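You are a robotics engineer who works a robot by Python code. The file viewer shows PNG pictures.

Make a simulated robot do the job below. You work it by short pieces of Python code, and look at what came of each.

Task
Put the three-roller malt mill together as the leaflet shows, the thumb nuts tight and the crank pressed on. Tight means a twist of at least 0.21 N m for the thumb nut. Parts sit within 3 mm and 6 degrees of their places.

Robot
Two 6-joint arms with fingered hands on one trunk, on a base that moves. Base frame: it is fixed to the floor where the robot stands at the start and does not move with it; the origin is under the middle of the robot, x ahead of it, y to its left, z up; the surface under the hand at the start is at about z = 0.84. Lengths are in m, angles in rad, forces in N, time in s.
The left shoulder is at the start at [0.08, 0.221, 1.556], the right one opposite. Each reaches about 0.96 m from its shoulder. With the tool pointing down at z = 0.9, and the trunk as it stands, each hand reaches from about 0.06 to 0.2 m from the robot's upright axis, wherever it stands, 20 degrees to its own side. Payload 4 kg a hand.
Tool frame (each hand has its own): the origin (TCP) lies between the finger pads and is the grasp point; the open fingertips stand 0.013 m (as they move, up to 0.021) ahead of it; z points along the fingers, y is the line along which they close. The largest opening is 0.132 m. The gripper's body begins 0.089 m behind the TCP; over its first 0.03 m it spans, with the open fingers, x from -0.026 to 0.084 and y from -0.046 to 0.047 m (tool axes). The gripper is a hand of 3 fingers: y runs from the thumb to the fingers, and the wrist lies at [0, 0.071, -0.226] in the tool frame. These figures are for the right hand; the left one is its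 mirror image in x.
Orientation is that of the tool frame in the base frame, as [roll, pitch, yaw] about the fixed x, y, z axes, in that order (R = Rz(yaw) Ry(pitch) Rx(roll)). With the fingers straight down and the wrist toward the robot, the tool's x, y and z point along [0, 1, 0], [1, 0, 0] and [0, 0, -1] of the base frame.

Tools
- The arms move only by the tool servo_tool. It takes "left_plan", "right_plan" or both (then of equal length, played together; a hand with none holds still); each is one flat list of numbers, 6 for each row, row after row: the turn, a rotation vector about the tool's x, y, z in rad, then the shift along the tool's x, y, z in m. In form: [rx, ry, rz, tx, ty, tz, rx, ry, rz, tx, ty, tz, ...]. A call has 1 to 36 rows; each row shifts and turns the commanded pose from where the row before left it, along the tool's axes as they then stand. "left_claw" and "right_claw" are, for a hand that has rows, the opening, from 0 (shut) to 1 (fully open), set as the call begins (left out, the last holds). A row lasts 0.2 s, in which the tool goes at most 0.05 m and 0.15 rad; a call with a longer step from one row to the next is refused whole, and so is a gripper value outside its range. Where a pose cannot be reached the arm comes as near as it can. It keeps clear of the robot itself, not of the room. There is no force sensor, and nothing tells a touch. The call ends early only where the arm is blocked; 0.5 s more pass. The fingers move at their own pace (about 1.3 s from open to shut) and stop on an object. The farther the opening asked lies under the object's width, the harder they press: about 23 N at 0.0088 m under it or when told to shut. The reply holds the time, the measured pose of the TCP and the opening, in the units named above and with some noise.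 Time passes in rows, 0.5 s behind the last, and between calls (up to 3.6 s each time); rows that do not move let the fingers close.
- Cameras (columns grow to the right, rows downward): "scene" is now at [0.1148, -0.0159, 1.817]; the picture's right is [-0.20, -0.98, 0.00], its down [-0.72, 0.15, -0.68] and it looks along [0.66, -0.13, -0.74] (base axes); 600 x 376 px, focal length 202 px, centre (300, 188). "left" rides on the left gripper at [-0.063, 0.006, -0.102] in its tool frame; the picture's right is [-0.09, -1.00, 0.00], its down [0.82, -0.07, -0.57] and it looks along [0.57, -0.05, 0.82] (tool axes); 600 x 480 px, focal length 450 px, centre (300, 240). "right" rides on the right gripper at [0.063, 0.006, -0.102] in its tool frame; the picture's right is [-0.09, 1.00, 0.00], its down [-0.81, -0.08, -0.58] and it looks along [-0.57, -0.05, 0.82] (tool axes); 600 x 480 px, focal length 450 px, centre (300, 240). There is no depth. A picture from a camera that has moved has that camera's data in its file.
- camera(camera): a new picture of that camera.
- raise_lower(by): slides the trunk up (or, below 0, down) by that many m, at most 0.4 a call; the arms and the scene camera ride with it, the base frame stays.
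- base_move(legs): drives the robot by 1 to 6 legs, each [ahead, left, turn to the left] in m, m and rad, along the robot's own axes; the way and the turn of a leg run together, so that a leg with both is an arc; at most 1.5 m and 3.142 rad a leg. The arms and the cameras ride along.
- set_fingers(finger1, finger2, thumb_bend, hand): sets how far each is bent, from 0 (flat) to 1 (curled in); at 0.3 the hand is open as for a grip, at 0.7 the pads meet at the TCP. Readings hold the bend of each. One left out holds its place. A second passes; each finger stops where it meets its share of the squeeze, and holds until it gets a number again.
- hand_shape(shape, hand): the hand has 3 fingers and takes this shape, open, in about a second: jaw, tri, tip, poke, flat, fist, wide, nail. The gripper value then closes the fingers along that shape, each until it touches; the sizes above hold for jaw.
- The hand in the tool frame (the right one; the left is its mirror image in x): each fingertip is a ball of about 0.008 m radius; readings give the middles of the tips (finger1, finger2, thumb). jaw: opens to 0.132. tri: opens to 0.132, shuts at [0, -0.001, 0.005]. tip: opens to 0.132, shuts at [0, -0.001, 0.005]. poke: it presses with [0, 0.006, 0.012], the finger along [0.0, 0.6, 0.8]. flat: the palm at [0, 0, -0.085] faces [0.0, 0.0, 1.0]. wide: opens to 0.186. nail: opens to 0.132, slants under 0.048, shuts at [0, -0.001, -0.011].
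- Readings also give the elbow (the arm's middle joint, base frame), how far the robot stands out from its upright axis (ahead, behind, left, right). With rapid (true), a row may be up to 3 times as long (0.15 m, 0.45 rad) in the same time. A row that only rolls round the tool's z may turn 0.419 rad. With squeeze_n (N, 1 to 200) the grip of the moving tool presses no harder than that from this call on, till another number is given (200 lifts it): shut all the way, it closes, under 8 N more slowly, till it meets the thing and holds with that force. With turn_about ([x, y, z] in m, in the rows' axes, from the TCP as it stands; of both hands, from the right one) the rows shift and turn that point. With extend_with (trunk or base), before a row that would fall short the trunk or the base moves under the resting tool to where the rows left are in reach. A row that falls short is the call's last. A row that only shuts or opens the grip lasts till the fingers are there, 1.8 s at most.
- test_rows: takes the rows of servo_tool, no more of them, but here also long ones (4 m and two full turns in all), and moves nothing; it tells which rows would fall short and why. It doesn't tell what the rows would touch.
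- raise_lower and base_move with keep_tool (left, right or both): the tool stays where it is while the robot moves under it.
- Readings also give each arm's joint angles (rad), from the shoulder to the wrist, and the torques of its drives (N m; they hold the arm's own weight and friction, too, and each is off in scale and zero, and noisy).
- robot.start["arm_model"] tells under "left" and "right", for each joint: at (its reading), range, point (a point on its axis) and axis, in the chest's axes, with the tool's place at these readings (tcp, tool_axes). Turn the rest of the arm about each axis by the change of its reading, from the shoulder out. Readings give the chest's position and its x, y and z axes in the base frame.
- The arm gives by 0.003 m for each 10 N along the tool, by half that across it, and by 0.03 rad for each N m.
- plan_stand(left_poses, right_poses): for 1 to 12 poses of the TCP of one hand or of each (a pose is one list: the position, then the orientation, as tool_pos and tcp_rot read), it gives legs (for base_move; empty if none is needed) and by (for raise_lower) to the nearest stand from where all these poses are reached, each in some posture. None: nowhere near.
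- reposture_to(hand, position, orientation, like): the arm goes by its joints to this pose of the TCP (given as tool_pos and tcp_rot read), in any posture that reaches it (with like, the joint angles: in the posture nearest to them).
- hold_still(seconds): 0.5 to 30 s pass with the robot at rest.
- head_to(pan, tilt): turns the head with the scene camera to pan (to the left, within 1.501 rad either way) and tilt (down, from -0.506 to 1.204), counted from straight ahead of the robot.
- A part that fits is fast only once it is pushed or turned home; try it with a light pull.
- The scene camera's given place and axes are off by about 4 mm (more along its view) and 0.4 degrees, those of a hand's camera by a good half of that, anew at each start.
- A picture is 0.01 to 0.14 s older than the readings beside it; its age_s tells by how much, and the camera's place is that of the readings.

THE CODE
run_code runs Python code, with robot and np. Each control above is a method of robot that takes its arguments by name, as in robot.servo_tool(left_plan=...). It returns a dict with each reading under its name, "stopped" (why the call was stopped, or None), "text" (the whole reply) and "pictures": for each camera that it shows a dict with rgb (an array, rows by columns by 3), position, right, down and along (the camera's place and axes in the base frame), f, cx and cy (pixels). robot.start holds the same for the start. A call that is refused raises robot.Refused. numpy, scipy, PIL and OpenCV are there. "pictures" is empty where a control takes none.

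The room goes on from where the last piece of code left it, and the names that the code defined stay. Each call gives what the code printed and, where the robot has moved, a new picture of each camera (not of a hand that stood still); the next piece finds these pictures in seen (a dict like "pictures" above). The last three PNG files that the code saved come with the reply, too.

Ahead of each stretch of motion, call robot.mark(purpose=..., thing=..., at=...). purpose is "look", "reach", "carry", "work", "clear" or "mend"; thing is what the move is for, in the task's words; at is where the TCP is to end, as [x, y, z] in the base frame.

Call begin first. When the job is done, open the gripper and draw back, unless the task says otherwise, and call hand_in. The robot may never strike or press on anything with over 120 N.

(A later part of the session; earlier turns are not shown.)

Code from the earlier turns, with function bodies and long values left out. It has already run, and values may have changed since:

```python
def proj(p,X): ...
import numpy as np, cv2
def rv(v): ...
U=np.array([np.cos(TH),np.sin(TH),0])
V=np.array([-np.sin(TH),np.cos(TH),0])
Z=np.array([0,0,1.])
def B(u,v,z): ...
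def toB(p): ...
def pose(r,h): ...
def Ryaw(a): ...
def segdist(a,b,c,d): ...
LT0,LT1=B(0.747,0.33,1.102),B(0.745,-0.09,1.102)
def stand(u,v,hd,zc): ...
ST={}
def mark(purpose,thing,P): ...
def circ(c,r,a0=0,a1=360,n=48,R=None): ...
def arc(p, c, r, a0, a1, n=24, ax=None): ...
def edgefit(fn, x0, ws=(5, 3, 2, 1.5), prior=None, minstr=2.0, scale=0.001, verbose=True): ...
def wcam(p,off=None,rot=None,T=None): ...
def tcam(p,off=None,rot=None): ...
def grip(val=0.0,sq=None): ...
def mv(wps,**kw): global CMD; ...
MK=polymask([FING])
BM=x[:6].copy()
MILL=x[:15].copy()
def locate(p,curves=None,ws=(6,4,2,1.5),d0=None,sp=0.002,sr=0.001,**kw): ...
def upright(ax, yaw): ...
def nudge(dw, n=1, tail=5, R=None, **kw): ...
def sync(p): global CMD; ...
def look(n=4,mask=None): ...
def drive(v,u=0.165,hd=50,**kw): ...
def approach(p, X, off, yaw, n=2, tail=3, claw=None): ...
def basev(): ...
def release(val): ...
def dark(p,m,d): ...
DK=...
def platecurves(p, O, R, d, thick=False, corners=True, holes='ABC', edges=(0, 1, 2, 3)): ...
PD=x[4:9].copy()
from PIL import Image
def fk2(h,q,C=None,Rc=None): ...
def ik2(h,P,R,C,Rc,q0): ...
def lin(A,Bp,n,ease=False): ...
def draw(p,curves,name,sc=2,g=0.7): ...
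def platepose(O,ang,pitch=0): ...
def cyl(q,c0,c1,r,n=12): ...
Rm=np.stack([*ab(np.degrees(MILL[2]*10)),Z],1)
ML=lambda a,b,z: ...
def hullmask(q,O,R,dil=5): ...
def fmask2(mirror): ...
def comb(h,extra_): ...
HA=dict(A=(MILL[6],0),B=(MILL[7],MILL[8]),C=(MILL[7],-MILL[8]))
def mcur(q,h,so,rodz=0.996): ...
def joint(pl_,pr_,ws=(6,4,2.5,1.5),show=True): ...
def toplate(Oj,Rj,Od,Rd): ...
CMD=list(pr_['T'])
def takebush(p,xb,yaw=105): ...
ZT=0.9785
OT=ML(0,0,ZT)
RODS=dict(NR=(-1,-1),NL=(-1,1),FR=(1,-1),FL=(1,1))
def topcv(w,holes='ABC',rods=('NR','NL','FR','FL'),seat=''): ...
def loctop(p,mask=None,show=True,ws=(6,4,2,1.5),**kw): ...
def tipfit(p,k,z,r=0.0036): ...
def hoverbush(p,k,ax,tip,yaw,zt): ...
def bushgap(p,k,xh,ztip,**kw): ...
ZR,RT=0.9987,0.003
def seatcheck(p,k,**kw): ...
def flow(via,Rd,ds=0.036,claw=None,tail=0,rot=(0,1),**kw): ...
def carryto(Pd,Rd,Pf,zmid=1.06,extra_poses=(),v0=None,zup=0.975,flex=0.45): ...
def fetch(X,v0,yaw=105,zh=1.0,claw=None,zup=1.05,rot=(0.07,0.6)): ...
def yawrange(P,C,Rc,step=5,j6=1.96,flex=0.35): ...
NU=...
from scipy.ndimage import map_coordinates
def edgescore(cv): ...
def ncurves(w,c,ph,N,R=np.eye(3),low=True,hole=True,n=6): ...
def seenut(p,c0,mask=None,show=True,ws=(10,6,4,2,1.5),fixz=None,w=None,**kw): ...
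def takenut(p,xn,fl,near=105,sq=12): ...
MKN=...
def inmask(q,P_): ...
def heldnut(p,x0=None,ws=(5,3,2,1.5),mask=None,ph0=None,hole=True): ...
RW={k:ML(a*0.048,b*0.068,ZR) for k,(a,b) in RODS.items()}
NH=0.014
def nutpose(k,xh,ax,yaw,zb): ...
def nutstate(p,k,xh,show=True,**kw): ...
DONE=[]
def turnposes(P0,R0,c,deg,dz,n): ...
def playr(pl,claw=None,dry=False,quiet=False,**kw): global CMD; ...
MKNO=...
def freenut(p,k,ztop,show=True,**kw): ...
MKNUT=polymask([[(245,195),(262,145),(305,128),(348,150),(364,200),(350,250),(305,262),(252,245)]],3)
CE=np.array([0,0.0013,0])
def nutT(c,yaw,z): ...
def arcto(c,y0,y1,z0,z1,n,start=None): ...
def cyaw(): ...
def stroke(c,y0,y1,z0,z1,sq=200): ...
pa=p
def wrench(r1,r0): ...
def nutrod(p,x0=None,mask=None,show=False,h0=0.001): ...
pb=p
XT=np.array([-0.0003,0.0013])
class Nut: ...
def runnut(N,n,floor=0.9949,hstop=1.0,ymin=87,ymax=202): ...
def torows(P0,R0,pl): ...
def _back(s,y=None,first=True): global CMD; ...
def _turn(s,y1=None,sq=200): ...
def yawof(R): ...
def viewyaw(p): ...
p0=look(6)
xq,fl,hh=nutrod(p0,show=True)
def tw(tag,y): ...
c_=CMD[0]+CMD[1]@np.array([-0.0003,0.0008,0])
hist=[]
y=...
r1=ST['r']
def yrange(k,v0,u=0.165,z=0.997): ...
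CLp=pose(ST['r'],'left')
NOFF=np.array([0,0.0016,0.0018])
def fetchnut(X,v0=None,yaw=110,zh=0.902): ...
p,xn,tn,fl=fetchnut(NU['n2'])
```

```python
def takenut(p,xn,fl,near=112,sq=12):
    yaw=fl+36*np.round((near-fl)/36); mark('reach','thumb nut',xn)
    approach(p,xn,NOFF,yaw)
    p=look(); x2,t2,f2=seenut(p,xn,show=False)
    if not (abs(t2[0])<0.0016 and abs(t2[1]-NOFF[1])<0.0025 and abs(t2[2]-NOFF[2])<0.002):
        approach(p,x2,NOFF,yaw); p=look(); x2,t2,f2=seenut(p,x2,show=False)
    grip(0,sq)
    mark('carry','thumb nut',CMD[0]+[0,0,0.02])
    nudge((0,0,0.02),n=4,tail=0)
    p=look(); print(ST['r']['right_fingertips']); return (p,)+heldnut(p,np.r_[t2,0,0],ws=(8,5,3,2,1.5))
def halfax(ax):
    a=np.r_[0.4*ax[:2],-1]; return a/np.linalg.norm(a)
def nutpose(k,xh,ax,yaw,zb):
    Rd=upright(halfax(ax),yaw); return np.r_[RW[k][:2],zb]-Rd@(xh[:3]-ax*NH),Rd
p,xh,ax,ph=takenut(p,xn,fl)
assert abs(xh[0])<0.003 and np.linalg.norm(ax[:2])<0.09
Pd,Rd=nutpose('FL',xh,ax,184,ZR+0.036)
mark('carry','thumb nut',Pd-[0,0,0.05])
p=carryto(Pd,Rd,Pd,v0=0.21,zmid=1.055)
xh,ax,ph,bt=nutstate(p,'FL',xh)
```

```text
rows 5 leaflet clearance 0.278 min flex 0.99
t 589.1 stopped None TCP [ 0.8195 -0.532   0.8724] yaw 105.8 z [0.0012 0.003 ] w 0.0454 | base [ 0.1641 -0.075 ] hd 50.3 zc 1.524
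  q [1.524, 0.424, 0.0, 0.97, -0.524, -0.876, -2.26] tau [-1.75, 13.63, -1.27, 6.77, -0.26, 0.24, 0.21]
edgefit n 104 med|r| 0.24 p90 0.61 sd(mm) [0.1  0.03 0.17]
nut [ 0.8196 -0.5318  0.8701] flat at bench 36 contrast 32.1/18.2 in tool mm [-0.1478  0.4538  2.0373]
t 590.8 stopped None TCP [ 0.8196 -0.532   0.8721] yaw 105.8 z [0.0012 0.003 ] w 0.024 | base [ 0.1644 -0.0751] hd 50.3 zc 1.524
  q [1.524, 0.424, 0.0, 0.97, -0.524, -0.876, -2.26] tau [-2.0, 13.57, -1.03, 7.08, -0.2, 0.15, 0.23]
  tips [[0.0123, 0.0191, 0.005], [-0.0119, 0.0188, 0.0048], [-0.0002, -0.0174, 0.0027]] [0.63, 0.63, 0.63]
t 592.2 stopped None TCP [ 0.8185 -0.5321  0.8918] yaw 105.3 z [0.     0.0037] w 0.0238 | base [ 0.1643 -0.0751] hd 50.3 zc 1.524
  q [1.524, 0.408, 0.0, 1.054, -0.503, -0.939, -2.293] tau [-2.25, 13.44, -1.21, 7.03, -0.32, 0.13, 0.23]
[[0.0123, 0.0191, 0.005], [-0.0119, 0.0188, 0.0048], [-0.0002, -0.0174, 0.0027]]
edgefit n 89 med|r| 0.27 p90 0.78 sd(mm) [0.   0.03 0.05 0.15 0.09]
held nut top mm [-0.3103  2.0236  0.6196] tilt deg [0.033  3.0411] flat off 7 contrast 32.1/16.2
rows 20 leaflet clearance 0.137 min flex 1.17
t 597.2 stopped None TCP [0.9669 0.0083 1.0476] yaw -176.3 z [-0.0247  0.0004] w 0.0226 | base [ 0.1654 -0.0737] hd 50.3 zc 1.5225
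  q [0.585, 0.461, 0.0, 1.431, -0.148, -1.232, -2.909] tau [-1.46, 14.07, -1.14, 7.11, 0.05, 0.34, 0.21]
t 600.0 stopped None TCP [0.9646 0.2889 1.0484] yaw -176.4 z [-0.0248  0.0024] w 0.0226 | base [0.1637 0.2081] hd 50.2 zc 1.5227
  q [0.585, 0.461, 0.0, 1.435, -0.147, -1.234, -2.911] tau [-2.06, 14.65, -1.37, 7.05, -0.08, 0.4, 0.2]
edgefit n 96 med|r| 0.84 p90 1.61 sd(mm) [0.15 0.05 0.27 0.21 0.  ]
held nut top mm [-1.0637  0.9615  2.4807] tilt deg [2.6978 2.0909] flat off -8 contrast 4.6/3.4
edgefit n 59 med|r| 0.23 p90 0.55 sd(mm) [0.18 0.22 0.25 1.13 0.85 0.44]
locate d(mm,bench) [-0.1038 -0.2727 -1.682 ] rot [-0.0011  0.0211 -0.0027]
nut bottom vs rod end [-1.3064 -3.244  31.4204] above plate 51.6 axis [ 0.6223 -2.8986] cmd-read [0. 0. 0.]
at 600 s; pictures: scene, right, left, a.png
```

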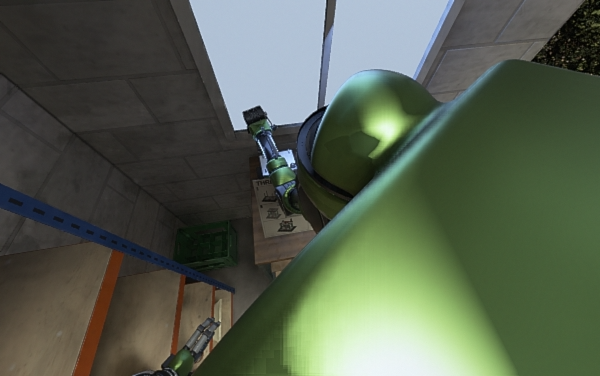

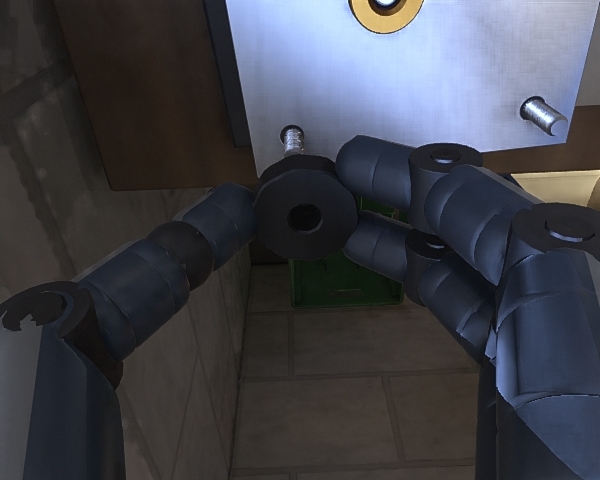

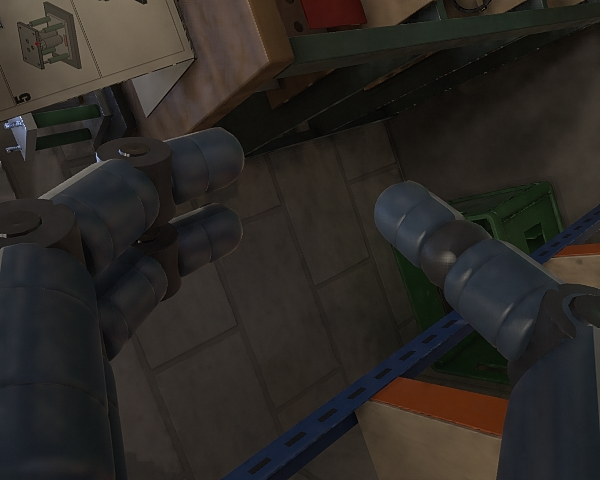

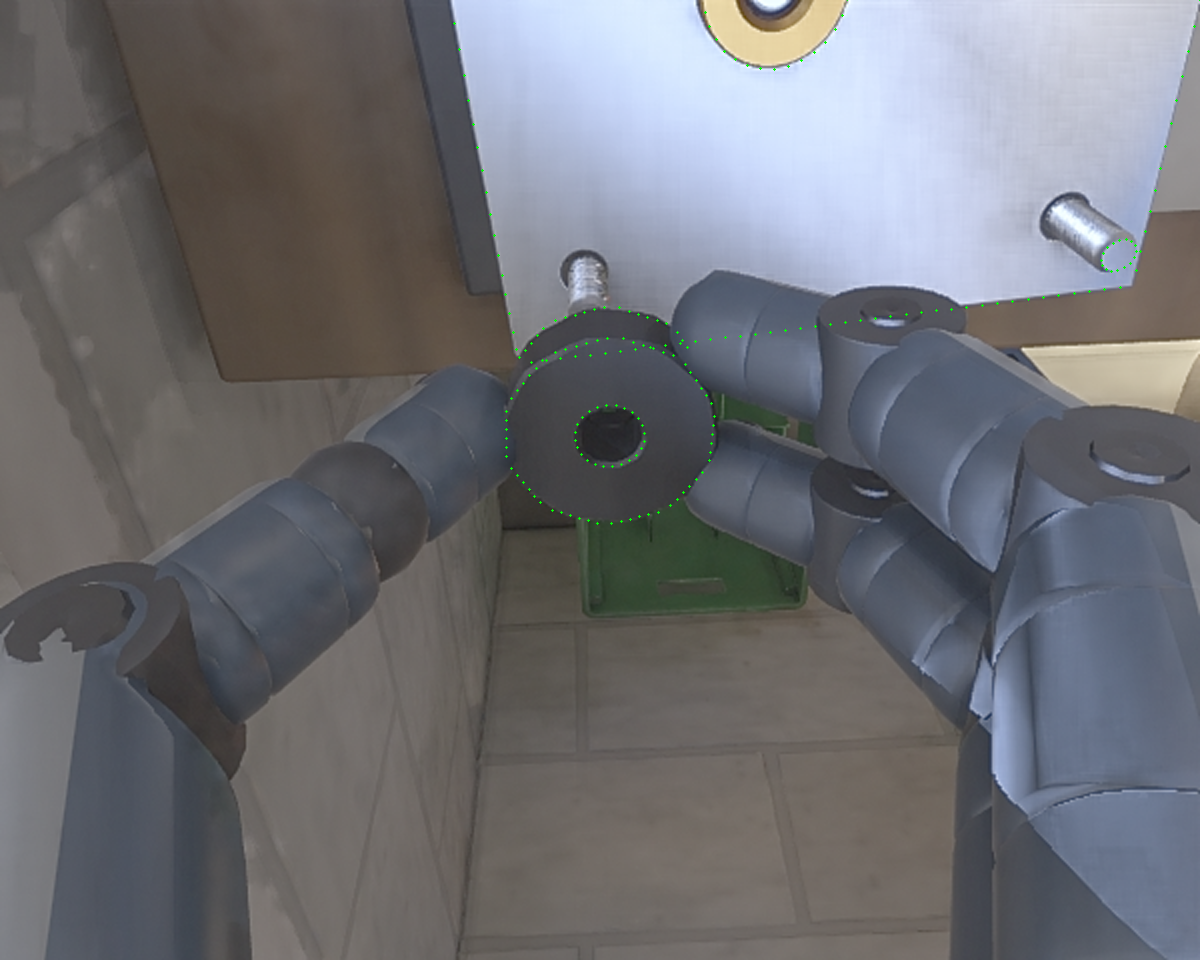

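```python
def lookg(n=8):
    p=look(n); p['rgb0']=p['rgb']; p['rgb']=255*(np.clip(np.asarray(p['rgb'],float),0,255)/255)**0.5
    for k in [k for k in p if k not in('rgb','rgb0','position','right','down','along','f','cx','cy','age_s','tcp','tips','w','t','base','T')]: p.pop(k)
    return p
def topcv(w,holes='ABC',rods=('NR','NL','FR','FL'),seat='',base=()):
    o=platecurves(w,OT,Rm,PD,corners=False,holes='')
    for k in holes:
        c=ML(*HA[k],ZT); o.append((w,arc(w,c,PD[2],-100,100,24,Z)) if k=='A' else (w,circ(c,PD[2],n=32)))
    for k in rods: o.append((w,circ(RW[k],RT,n=16)))
    for k in base: o.append((w,arc(w,np.r_[RW[k][:2],ZT],PD[3],-80,80,14,Z)))
    for k in seat: o.append((w,circ(ML(*HA[k],ZT+0.008),BM[0],n=32)))
    return o
def loctop(p,mask=None,show=True,ws=(6,4,2,1.5),sr=0.0004,**kw):
    p['mask']=MK if mask is None else mask
    locate(p,lambda w:topcv(w,**kw),ws=ws,sr=sr)
    if show: draw(p,p['cv'],'a.png',g=0.6)
    return p['Tv']
p=lookg(12); print(list(p))
xh,ax,ph,bt=nutstate(p,'FL',np.r_[0,0.001,0.001,0,0],base=('FL','NL'),show=False)
im=draw(p,p['cv']+p['hcv'],'b.png',sc=4,g=1.0); Image.fromarray(im[400:1200,800:1700]).save('a.png'); print(ST['r']['right_fingertips'])
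```

```text
['position', 'right', 'down', 'along', 'f', 'cx', 'cy', 'age_s', 'rgb', 'tcp', 'tips', 'w', 't', 'base', 'T', 'rgb0']
edgefit n 94 med|r| 0.54 p90 1.35 sd(mm) [0.07 0.05 0.09 0.2  0.09]
held nut top mm [-0.7237  0.8898  1.9297] tilt deg [3.1222 0.0237] flat off 7 contrast 10.9/5.1
edgefit n 76 med|r| 0.31 p90 0.64 sd(mm) [0.18 0.17 0.26 0.79 0.83 0.39]
locate d(mm,bench) [-0.3494 -0.1678 -1.3739] rot [-0.0028  0.0182 -0.0031]
nut bottom vs rod end [-1.8999 -3.4288 32.286 ] above plate 52.5 axis [ 2.5458 -3.0991] cmd-read [0. 0. 0.]
[[0.0123, 0.0191, 0.005], [-0.0119, 0.0188, 0.0048], [-0.0004, -0.0197, 0.0033]]
at 600 s; pictures: a.png
```

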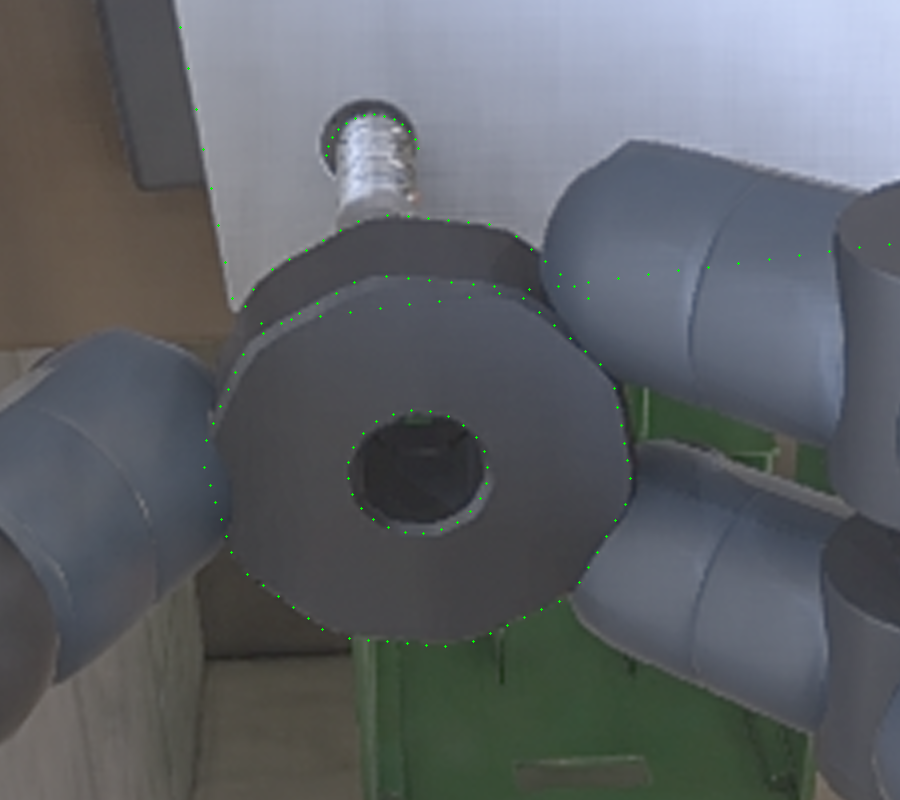

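```python
w=wcam(p); w.pop('mask',None)
cv=platecurves(w,OT,Rm,PD,holes='')+[(w,circ(RW[k],RT,n=16)) for k in RODS]+[(w,circ(ML(*HA['B'],ZT+0.008),BM[0],n=48))]+dark(w,MILL,DK)
im=draw(p,cv,'b.png',sc=3,g=1.0); Image.fromarray(im[0:620,500:1800]).save('a.png')
w['mask']=MKN&MKNUT&MK
x=edgefit(lambda x:platecurves(w,x[:3],rv(x[3:]*10)@Rm,PD,holes='',corners=False)+[(w,circ(x[:3]+rv(x[3:]*10)@Rm@np.array([*HA['B'],0.008]),BM[0],n=48))],np.r_[OT,0,0,0],ws=(6,4,2,1.5)); print(toB(x[:3]-OT)*1000,np.degrees(toB(x[3:]*10)))
l=robot.camera(camera='left')['pictures']['left']; Image.fromarray((255*(l['rgb'][90:200,0:150]/255)**0.5).astype(np.uint8)).resize((1050,770),Image.BICUBIC).save('b.png')
```

```text
edgefit n 53 med|r| 0.21 p90 0.47 sd(mm) [0.08 0.08 0.26 0.46 0.41 0.18]
[1.7973 0.18   0.7676] [-0.3423 -0.8035  0.0659]
at 600 s; pictures: a.png, b.png
```

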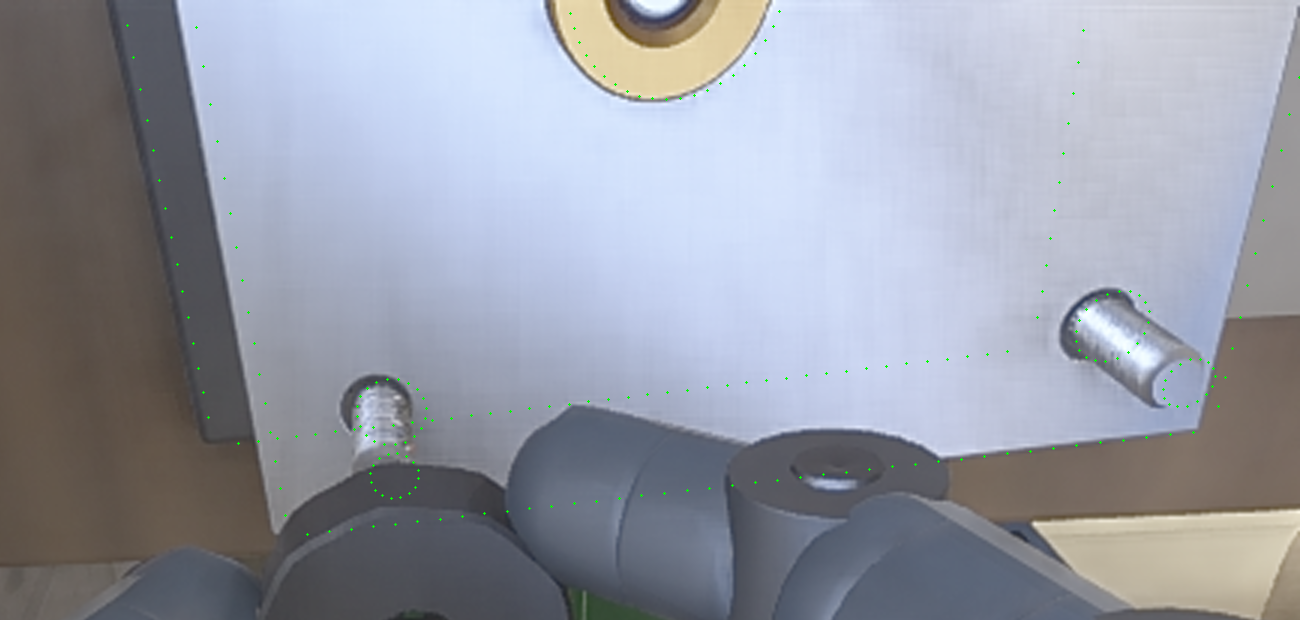

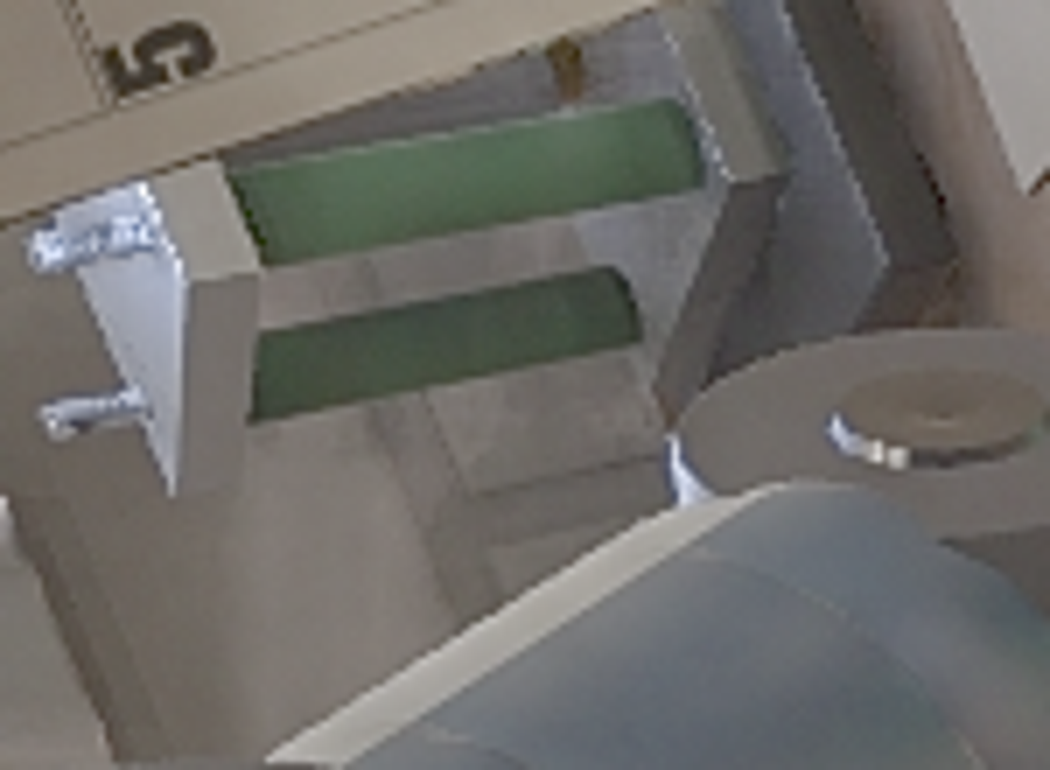

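```python
xh=np.r_[-0.0007,0.0009,0.0018,0,0]; ax=np.array([0.04,0.025,-1]); ax/=np.linalg.norm(ax)
Pv,Rv=p['Tv']; e=np.r_[RW['FL'][:2],ZR+0.004]-(Pv+Rv@(xh[:3]-ax*NH)); print(toB(e)*1000)
Rd=Ryaw(184); c_=CMD[0]+CMD[1]@(xh[:3]-ax*NH)+e; P1=c_-Rd@(xh[:3]-ax*NH)
mv([(P1+[0,0,0.010],Rd,0.01),(P1,Rd,0.005)],tail=2,check=False)
p=lookg(10); xh,ax,ph,bt=nutstate(p,'FL',xh,show=False,rods=('NL',))
im=draw(p,p['cv']+p['hcv'],'b.png',sc=4,g=1.0); Image.fromarray(im[400:1200,800:1700]).save('a.png')
```

```text
[  1.5484   3.6356 -28.3959]
t 601.3 stopped None TCP [0.9663 0.2941 1.0193] yaw -175.9 z [-0.0013 -0.0041] w 0.0226 | base [0.164  0.2096] hd 50.2 zc 1.5212
  q [0.576, 0.438, 0.0, 1.382, -0.164, -1.141, -2.896] tau [-1.87, 13.82, -1.48, 6.92, -0.08, 0.41, 0.25]
edgefit n 93 med|r| 0.53 p90 1.38 sd(mm) [0.13 0.04 0.25 0.   0.14]
held nut top mm [-0.679   0.9252  1.9602] tilt deg [ 3.4437 -0.0885] flat off 6 contrast 10.7/6.2
edgefit n 30 med|r| 0.28 p90 0.99 sd(mm) [0.14 0.15 0.29 1.21 1.03 0.43]
locate d(mm,bench) [-2.0152  0.3344 -0.5771] rot [ 0.0015  0.002  -0.0004]
nut bottom vs rod end [-1.48    0.8741  4.2018] above plate 24.4 axis [ 0.4824 -3.3174] cmd-read [-0.3591 -0.1296  0.4274]
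at 601 s; pictures: scene, right, a.png
```

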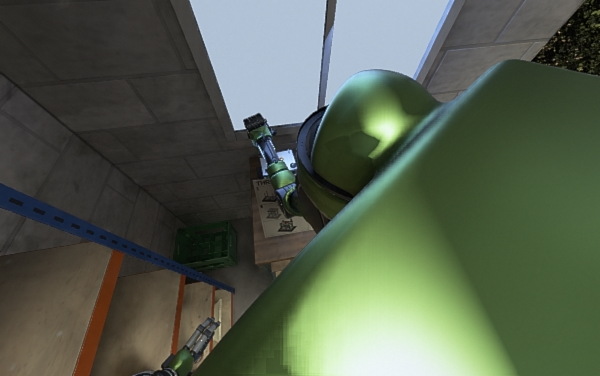

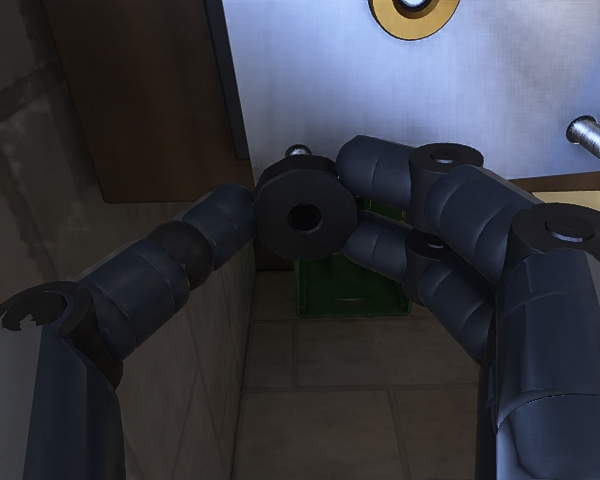

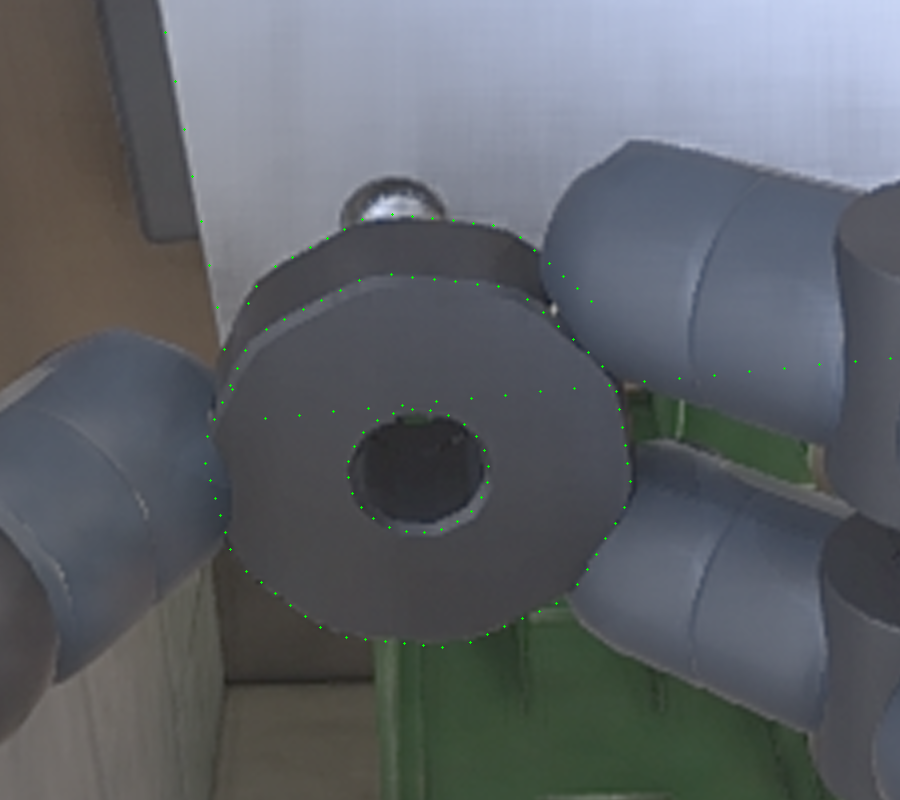

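```python
def putnut(k,e,gap,xh,**kw):
    P0,R0=CMD; a=P0+B(e[0],e[1],0)-[0,0,max(0,gap-0.002)]; b=a.copy(); b[2]=P0[2]-gap-0.005
    mark('work','thumb nut',np.r_[a[:2],P0[2]-gap-0.0145])
    playr(lin((P0,R0),(a,R0),2)+[(a,R0)]+lin((a,R0),(b,R0),4),quiet=True); r=ST['r']
    p=lookg(6); x2,ax2,ph2,bt=nutstate(p,k,xh,show=False,**kw); print(r['right_joint torques'])
    ok=bt[2]<ZR-0.0028 and x2[2]>xh[2]-0.002
    if not ok: print('NOT ON'); return False,p,x2
    c=b-[0,0,bt[2]+NH-ZR+0.0005]
    playr(lin((b,R0),(c,R0),5),quiet=True); r=ST['r']
    p=lookg(6); x2,ax2,ph2,bt=nutstate(p,k,x2,show=False,hole=False,**kw); print(r['right_joint torques'])
    x3,fl,h=nutrod(p,x2,mask=MKN,show=True); return True,p,x3
ok,p,x3=putnut('FL',(0.0012,-0.0005),0.0042,xh,rods=('NL',))
```

```text
edgefit n 91 med|r| 0.58 p90 1.16 sd(mm) [0.1  0.04 0.16 0.19 0.11]
held nut top mm [-0.5619  0.971   1.6622] tilt deg [ 5.0942 -0.1332] flat off 8 contrast 10.4/5.4
edgefit n 26 med|r| 0.18 p90 0.56 sd(mm) [0.07 0.09 0.21 0.42 0.41 0.38]
locate d(mm,bench) [-2.0609  0.2797 -1.9369] rot [0.0002 0.0003 0.0001]
nut bottom vs rod end [-0.0209  1.8312 -4.2858] above plate 15.9 axis [ 0.5272 -4.8878] cmd-read [-0.7087 -1.3805 -1.3215]
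[-0.79, 12.98, -1.76, 6.49, -0.06, 0.28, 0.15]
edgefit n 65 med|r| 0.36 p90 0.93 sd(mm) [0.09 0.05 0.15 0.18 0.1 ]
held nut top mm [-0.6213  1.0186  1.6747] tilt deg [ 4.9767 -0.073 ] flat off 6 contrast 11.1/5.8
edgefit n 26 med|r| 0.25 p90 0.56 sd(mm) [0.07 0.1  0.2  0.4  0.41 0.53]
locate d(mm,bench) [-1.6405 -0.362  -1.1139] rot [-0.0001  0.0002  0.0007]
nut bottom vs rod end [ -0.2426   1.8958 -15.1447] above plate 5.1 axis [ 0.4541 -4.697 ] cmd-read [-0.1004 -2.0798  0.1286]
[-1.12, 13.21, -1.35, 7.12, -0.47, 0.48, 0.12]
nut in tool mm [-0.7721  1.1563  0.9568] flat at bench 9 rod sticks out -1.6 mm
at 604 s; pictures: scene, right, a.png
```

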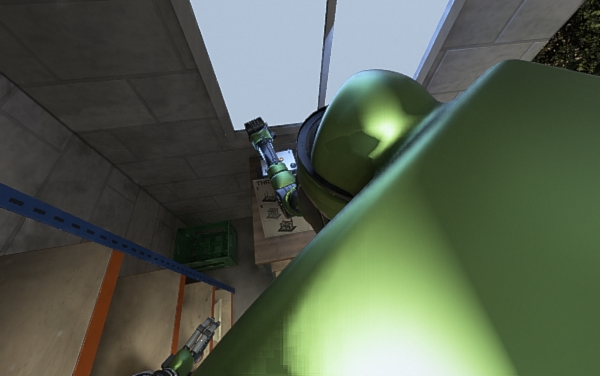

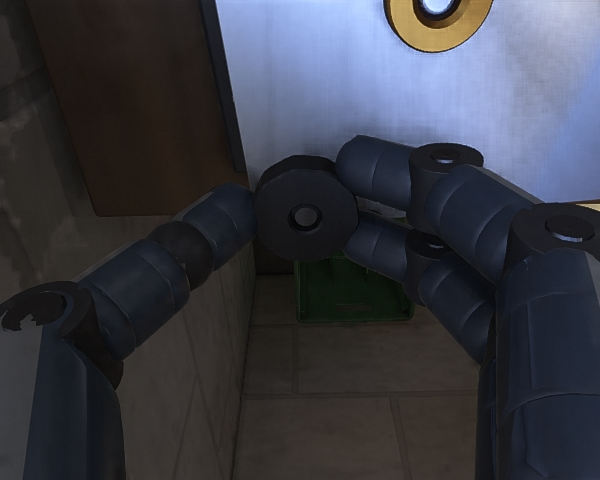

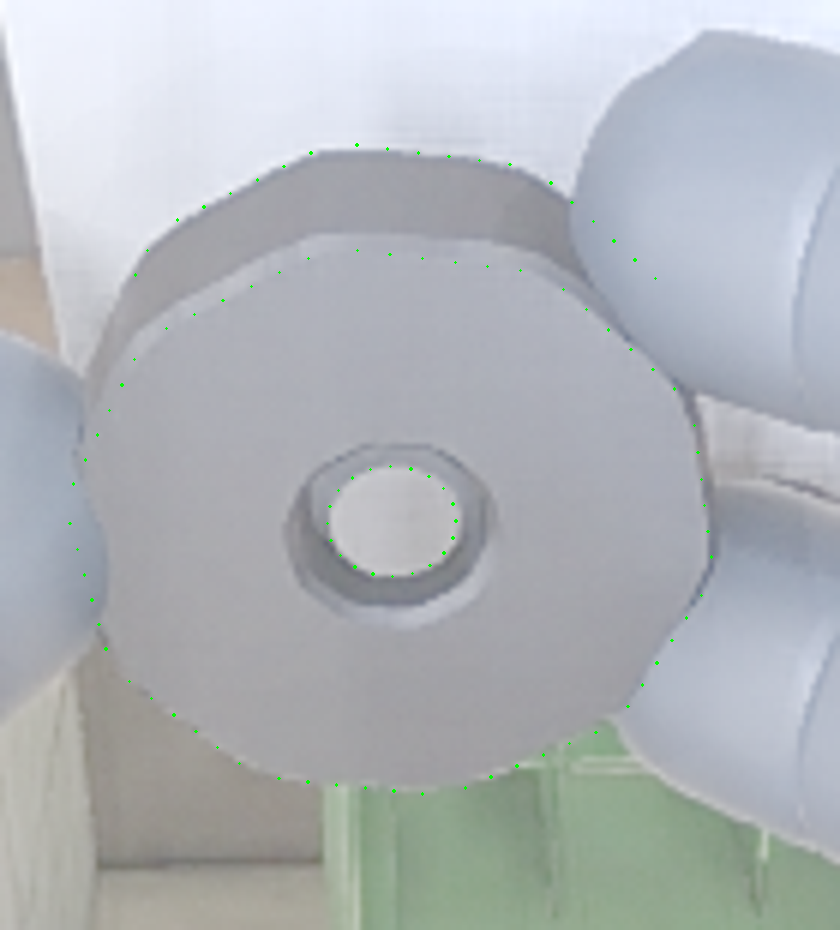

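```python
import io,contextlib
def quiet(f,*a,**k):
    with contextlib.redirect_stdout(io.StringIO()): return f(*a,**k)
class Nut2(Nut):
    floor=0.9940
    def __init__(s,k,yh,yl,m):
        s.k=k; s.yh=yh; s.yl=yl; s.c=CMD[0]+Ryaw(yh)@CE; s.z=CMD[0][2]; s.eH=np.zeros(3); s.eL=(Ryaw(yh)-Ryaw(yl))@(m-CE); s.eL[2]=0; s.x=np.r_[0,0.0013,0.001]; s.tot=0; s.log=[]
    def see(s,tag):
        r=ST['r']; p=lookg(6); op=r['right_grip_width']>0.03; x,fl,h=quiet(nutrod,p,s.x,mask=MKNO if op else MKN); y=cyaw(); lag=(yawof(p['T'][1])-y+180)%360-180
        ty=[t_[1] for t_ in r['right_fingertips']]
        print('%-6s tot %4d yaw %3.0f lag %5.2f nut'%(tag,s.tot,y,lag),np.round(x*1000,1),'flat %2.0f h %.1f'%((fl-y+18)%36-18,h*1000),'d',np.round(toB(CMD[0]-p['T'][0])*1000,1),'tau',r['right_joint torques'][4:],'f1-f2 %.1f'%((ty[0]-ty[1])*1000))
        s.p,s.xm,s.fl,s.h,s.lag,s.asym=p,x,fl,h,lag,ty[0]-ty[1]; s.err=p['T'][1]@np.r_[x[:2]-XT,0]*[1,1,0]; s.log.append((tag,s.tot,y,lag,x,fl,h)); return p
    def back(s,y=None,first=True):
        y=s.yh if y is None else y; mark('work','thumb nut',s.T(y,s.z)[0])
        r=playr(([tuple(CMD)] if first else [])+s.arc(cyaw(),y,CMD[0][2],s.z,0.21,True),claw=0.28,quiet=True,rapid=True); assert r['stopped'] is None
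        return s.see('open')
    def turn(s,y1,grip=True,sq=200):
        y0=cyaw(); z0=CMD[0][2]; z1=z0-0.00125*abs(y1-y0)/360*(z0>s.zmin); mark('work','thumb nut',s.T(y1,z1)[0])
        P0,R0=s.T(y0,z0); dP=CMD[0]-P0   # keep the place at which the fingers close
        n=int(np.ceil(np.radians(abs(y1-y0))/0.146)); pl=[s.T(y0+(y1-y0)*k,z0+(z1-z0)*k) for k in np.arange(1,n+1)/n]; pl=[(P+dP,R) for P,R in pl]
        r=playr(([tuple(CMD)] if grip else [])+pl,claw=0 if grip else None,quiet=True,**(dict(squeeze_n=sq) if grip else {})); assert r['stopped'] is None
        s.tot+=y0-y1; return s.see('turn')
P0,R0=CMD; P1=P0+B(0.0001,0.0012,-0.0024)
playr(lin((P0,R0),(P1,R0),2),quiet=True)
N=Nut2('FL',184,76,np.array([0.0003,0.00255,0])); N.zmin=0.994; N.see('start')
N.turn(76,grip=False); release(0.28); N.see('open'); eLm=N.err.copy(); N.z=CMD[0][2]
N.back(first=False); print(toB(eLm)*1000,toB(N.err)*1000)
im=draw(N.p,N.p['ncv'],'b.png',sc=4,g=1.0); Image.fromarray(im[400:1200,800:1700]).save('a.png')
```

```text
start  tot    0 yaw 184 lag -0.03 nut [-1.   1.2  1.5] flat  8 h 0.2 d [-0.2 -0.9  1. ] tau [-0.45, 0.54, 0.1] f1-f2 0.3
turn   tot  108 yaw  76 lag -0.23 nut [-0.6  1.9  2. ] flat  9 h 0.7 d [-0.  -1.8 -0.5] tau [-1.14, -0.31, 0.47] f1-f2 0.3
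t 609.5 stopped None TCP [0.9661 0.2921 0.9973] yaw 75.9 z [-0.0031  0.0002] w 0.0372 | base [0.1647 0.2104] hd 50.2 zc 1.5217
  q [0.51, 0.838, 0.0, 0.621, -0.581, -1.859, -1.014] tau [-1.86, 17.67, -1.56, 6.38, -0.29, -0.49, 0.21]
open   tot  108 yaw  76 lag -0.09 nut [0.5 2.9 1.7] flat  9 h 0.8 d [-1.4 -1.2  0.5] tau [-0.29, -0.49, 0.21] f1-f2 1.1
open   tot  108 yaw 184 lag -0.12 nut [ 0.9  1.7 -0.6] flat -8 h -3.0 d [-1.2 -1.  -0.9] tau [0.0, 0.38, 0.12] f1-f2 1.1
[-0.3468  1.7053  0.    ] [-0.3326 -1.252   0.    ]
at 612 s; pictures: scene, right, a.png
```

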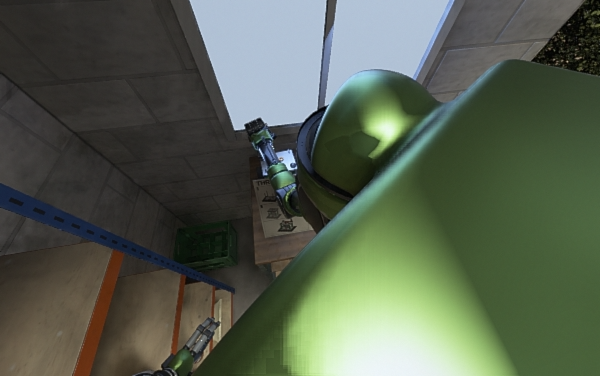

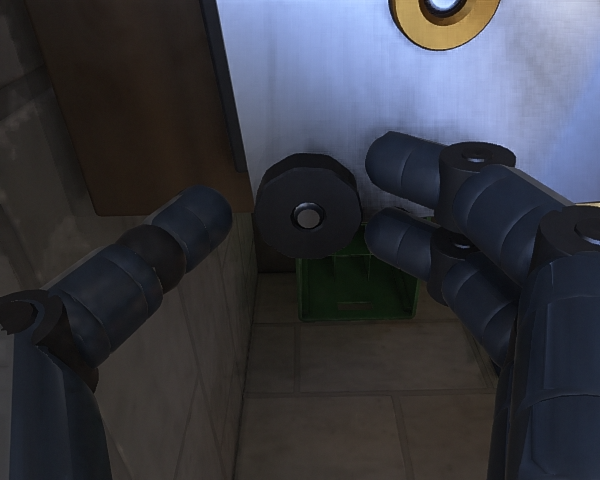

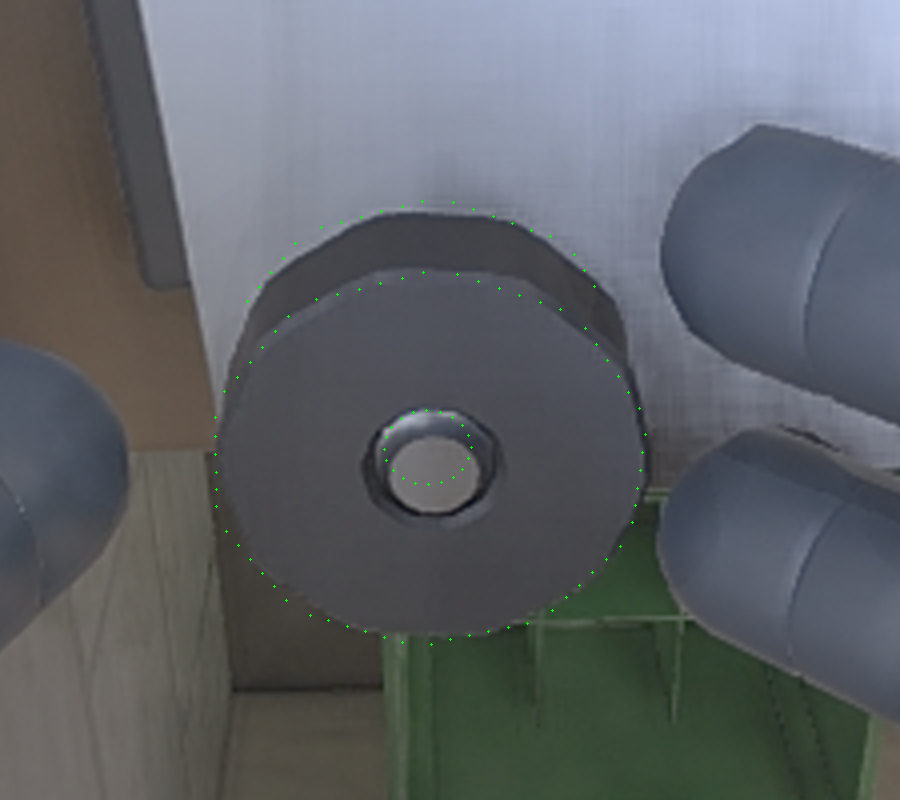

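```python
from scipy.ndimage import gaussian_filter as gf
NM2=np.array([0.0148,0.0048,0.0100,0.0149])
def nutrod2(p,x0=(0,0.0013),mask=None,show=False,hs=np.arange(-0.0025,0.0068,0.0001),N_=None):
    N_=NM2 if N_ is None else N_; q=tcam(p); q['mask']=MKNO if mask is None else mask; P,R=p['T']; Rt=R.T@np.stack([U,V,Z],1); up=Rt[:,2]
    g=np.asarray(p['rgb'],float).mean(2); g=g if 'rgb0' in p else 255*(np.clip(g,0,255)/255)**0.5; g=gf(g,0.5)
    I=lambda u:map_coordinates(g,[u[...,1]-0.5,u[...,0]-0.5],order=1,mode='nearest')
    zt=P[2]-0.0007-ZR; an=np.radians(np.arange(0,360,15)); ring=np.cos(an)[:,None]*Rt[:,0]+np.sin(an)[:,None]*Rt[:,1]; c=np.r_[x0[:2],zt]
    for span,st in ((0.008,0.00025),(0.0004,0.00004)):
        G=np.stack(np.meshgrid(np.arange(-span,span,st),np.arange(-span,span,st),[0]),-1).reshape(-1,3)+c
        d=I(proj(q,G[:,None]+ring*(RT-0.00035)))-I(proj(q,G[:,None]+ring*(RT+0.00045))); sc=np.tanh(d/25).mean(1); c=G[np.argmax(sc)]
    best=(-1,0,0); S=np.zeros((len(hs),24))
    for j,ph in enumerate(np.radians(np.arange(24)*1.5)):
        cv=ncurves(q,c-up*0.003,ph,N_,Rt,hole=False,n=7); P_=np.vstack([k[1][0] for k in cv]); T_=np.vstack([k[1][1] for k in cv])
        X=P_[None]-up*(hs-0.003)[:,None,None]; u=proj(q,X); t_=proj(q,X+T_*1e-4)-u; t_/=np.linalg.norm(t_,axis=-1)[...,None]; nn=np.stack([-t_[...,1],t_[...,0]],-1)
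        k=inmask(q,P_); S[:,j]=np.sqrt(np.abs(I(u+0.7*nn)-I(u-0.7*nn))+1)[:,k].mean(1)
    i,j=np.unravel_index(np.argmax(S),S.shape); h=hs[i]; ph=np.radians(j*1.5); x=c-up*h; fl=(np.degrees(ph)+18)%36
    print('nut top in tool',x*1000,'flat %.0f h %.1f'%(fl,h*1000),'tip score %.2f'%sc.max(),'nut score %.2f/%.2f'%(S.max(),np.median(S)))
    p['ncv']=ncurves(q,x,ph,N_,Rt,hole=False)+[(q,circ(c,RT,n=20,R=Rt))]; p['fit']=(q,c,h,ph,Rt)
    return x,fl,h
nutrod2(p0); q,c,h,ph,Rt=p0['fit']
y=edgefit(lambda y:ncurves(q,c-Rt[:,2]*(h+y[0]),ph,NM2+np.r_[y[1],0,y[2],y[3]],Rt,hole=False),np.zeros(4),ws=(3,2,1.5)); print(h*1000,y*1000)
NM2=NM2+np.r_[y[1],0,y[2],y[3]]
cr=[]
for pp,mk in ((p0,MKNO),(pa,MKNO),(pb,MKN),(N.p,MKNO),(p,MKN)):
    nutrod2(pp,mask=mk); im=draw(pp,pp['ncv'],'b.png',sc=3,g=1.0 if 'rgb0' in pp else 0.5); cr.append(im[400:830,730:1110])
Image.fromarray(np.vstack([np.hstack(cr[:3]),np.hstack(cr[2:])])).save('a.png')
```

```text
nut top in tool [ 1.7422  1.3939 -1.2227] flat 8 h 5.3 tip score 1.00 nut score 6.63/1.67
edgefit n 74 med|r| 0.26 p90 0.62 sd(mm) [0.06 0.03 0.39 0.13]
5.299999999999987 [-0.116  -0.1499 -0.5527  0.1892]
nut top in tool [ 1.7425  1.3949 -1.4227] flat 9 h 5.1 tip score 1.00 nut score 6.84/1.68
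nut top in tool [-0.6723  0.8804 -1.3   ] flat 26 h 0.3 tip score 1.00 nut score 6.17/2.23
nut top in tool [ 0.2074  1.5507 -2.2706] flat 24 h 0.6 tip score 1.00 nut score 6.76/2.13
nut top in tool [ 0.7117  2.1721 -0.0658] flat 15 h 0.8 tip score 0.95 nut score 3.46/1.68
nut top in tool [ 0.214   1.3806 -0.0017] flat 10 h -0.9 tip score 0.89 nut score 3.34/1.86
at 612 s; pictures: b.png, a.png
```

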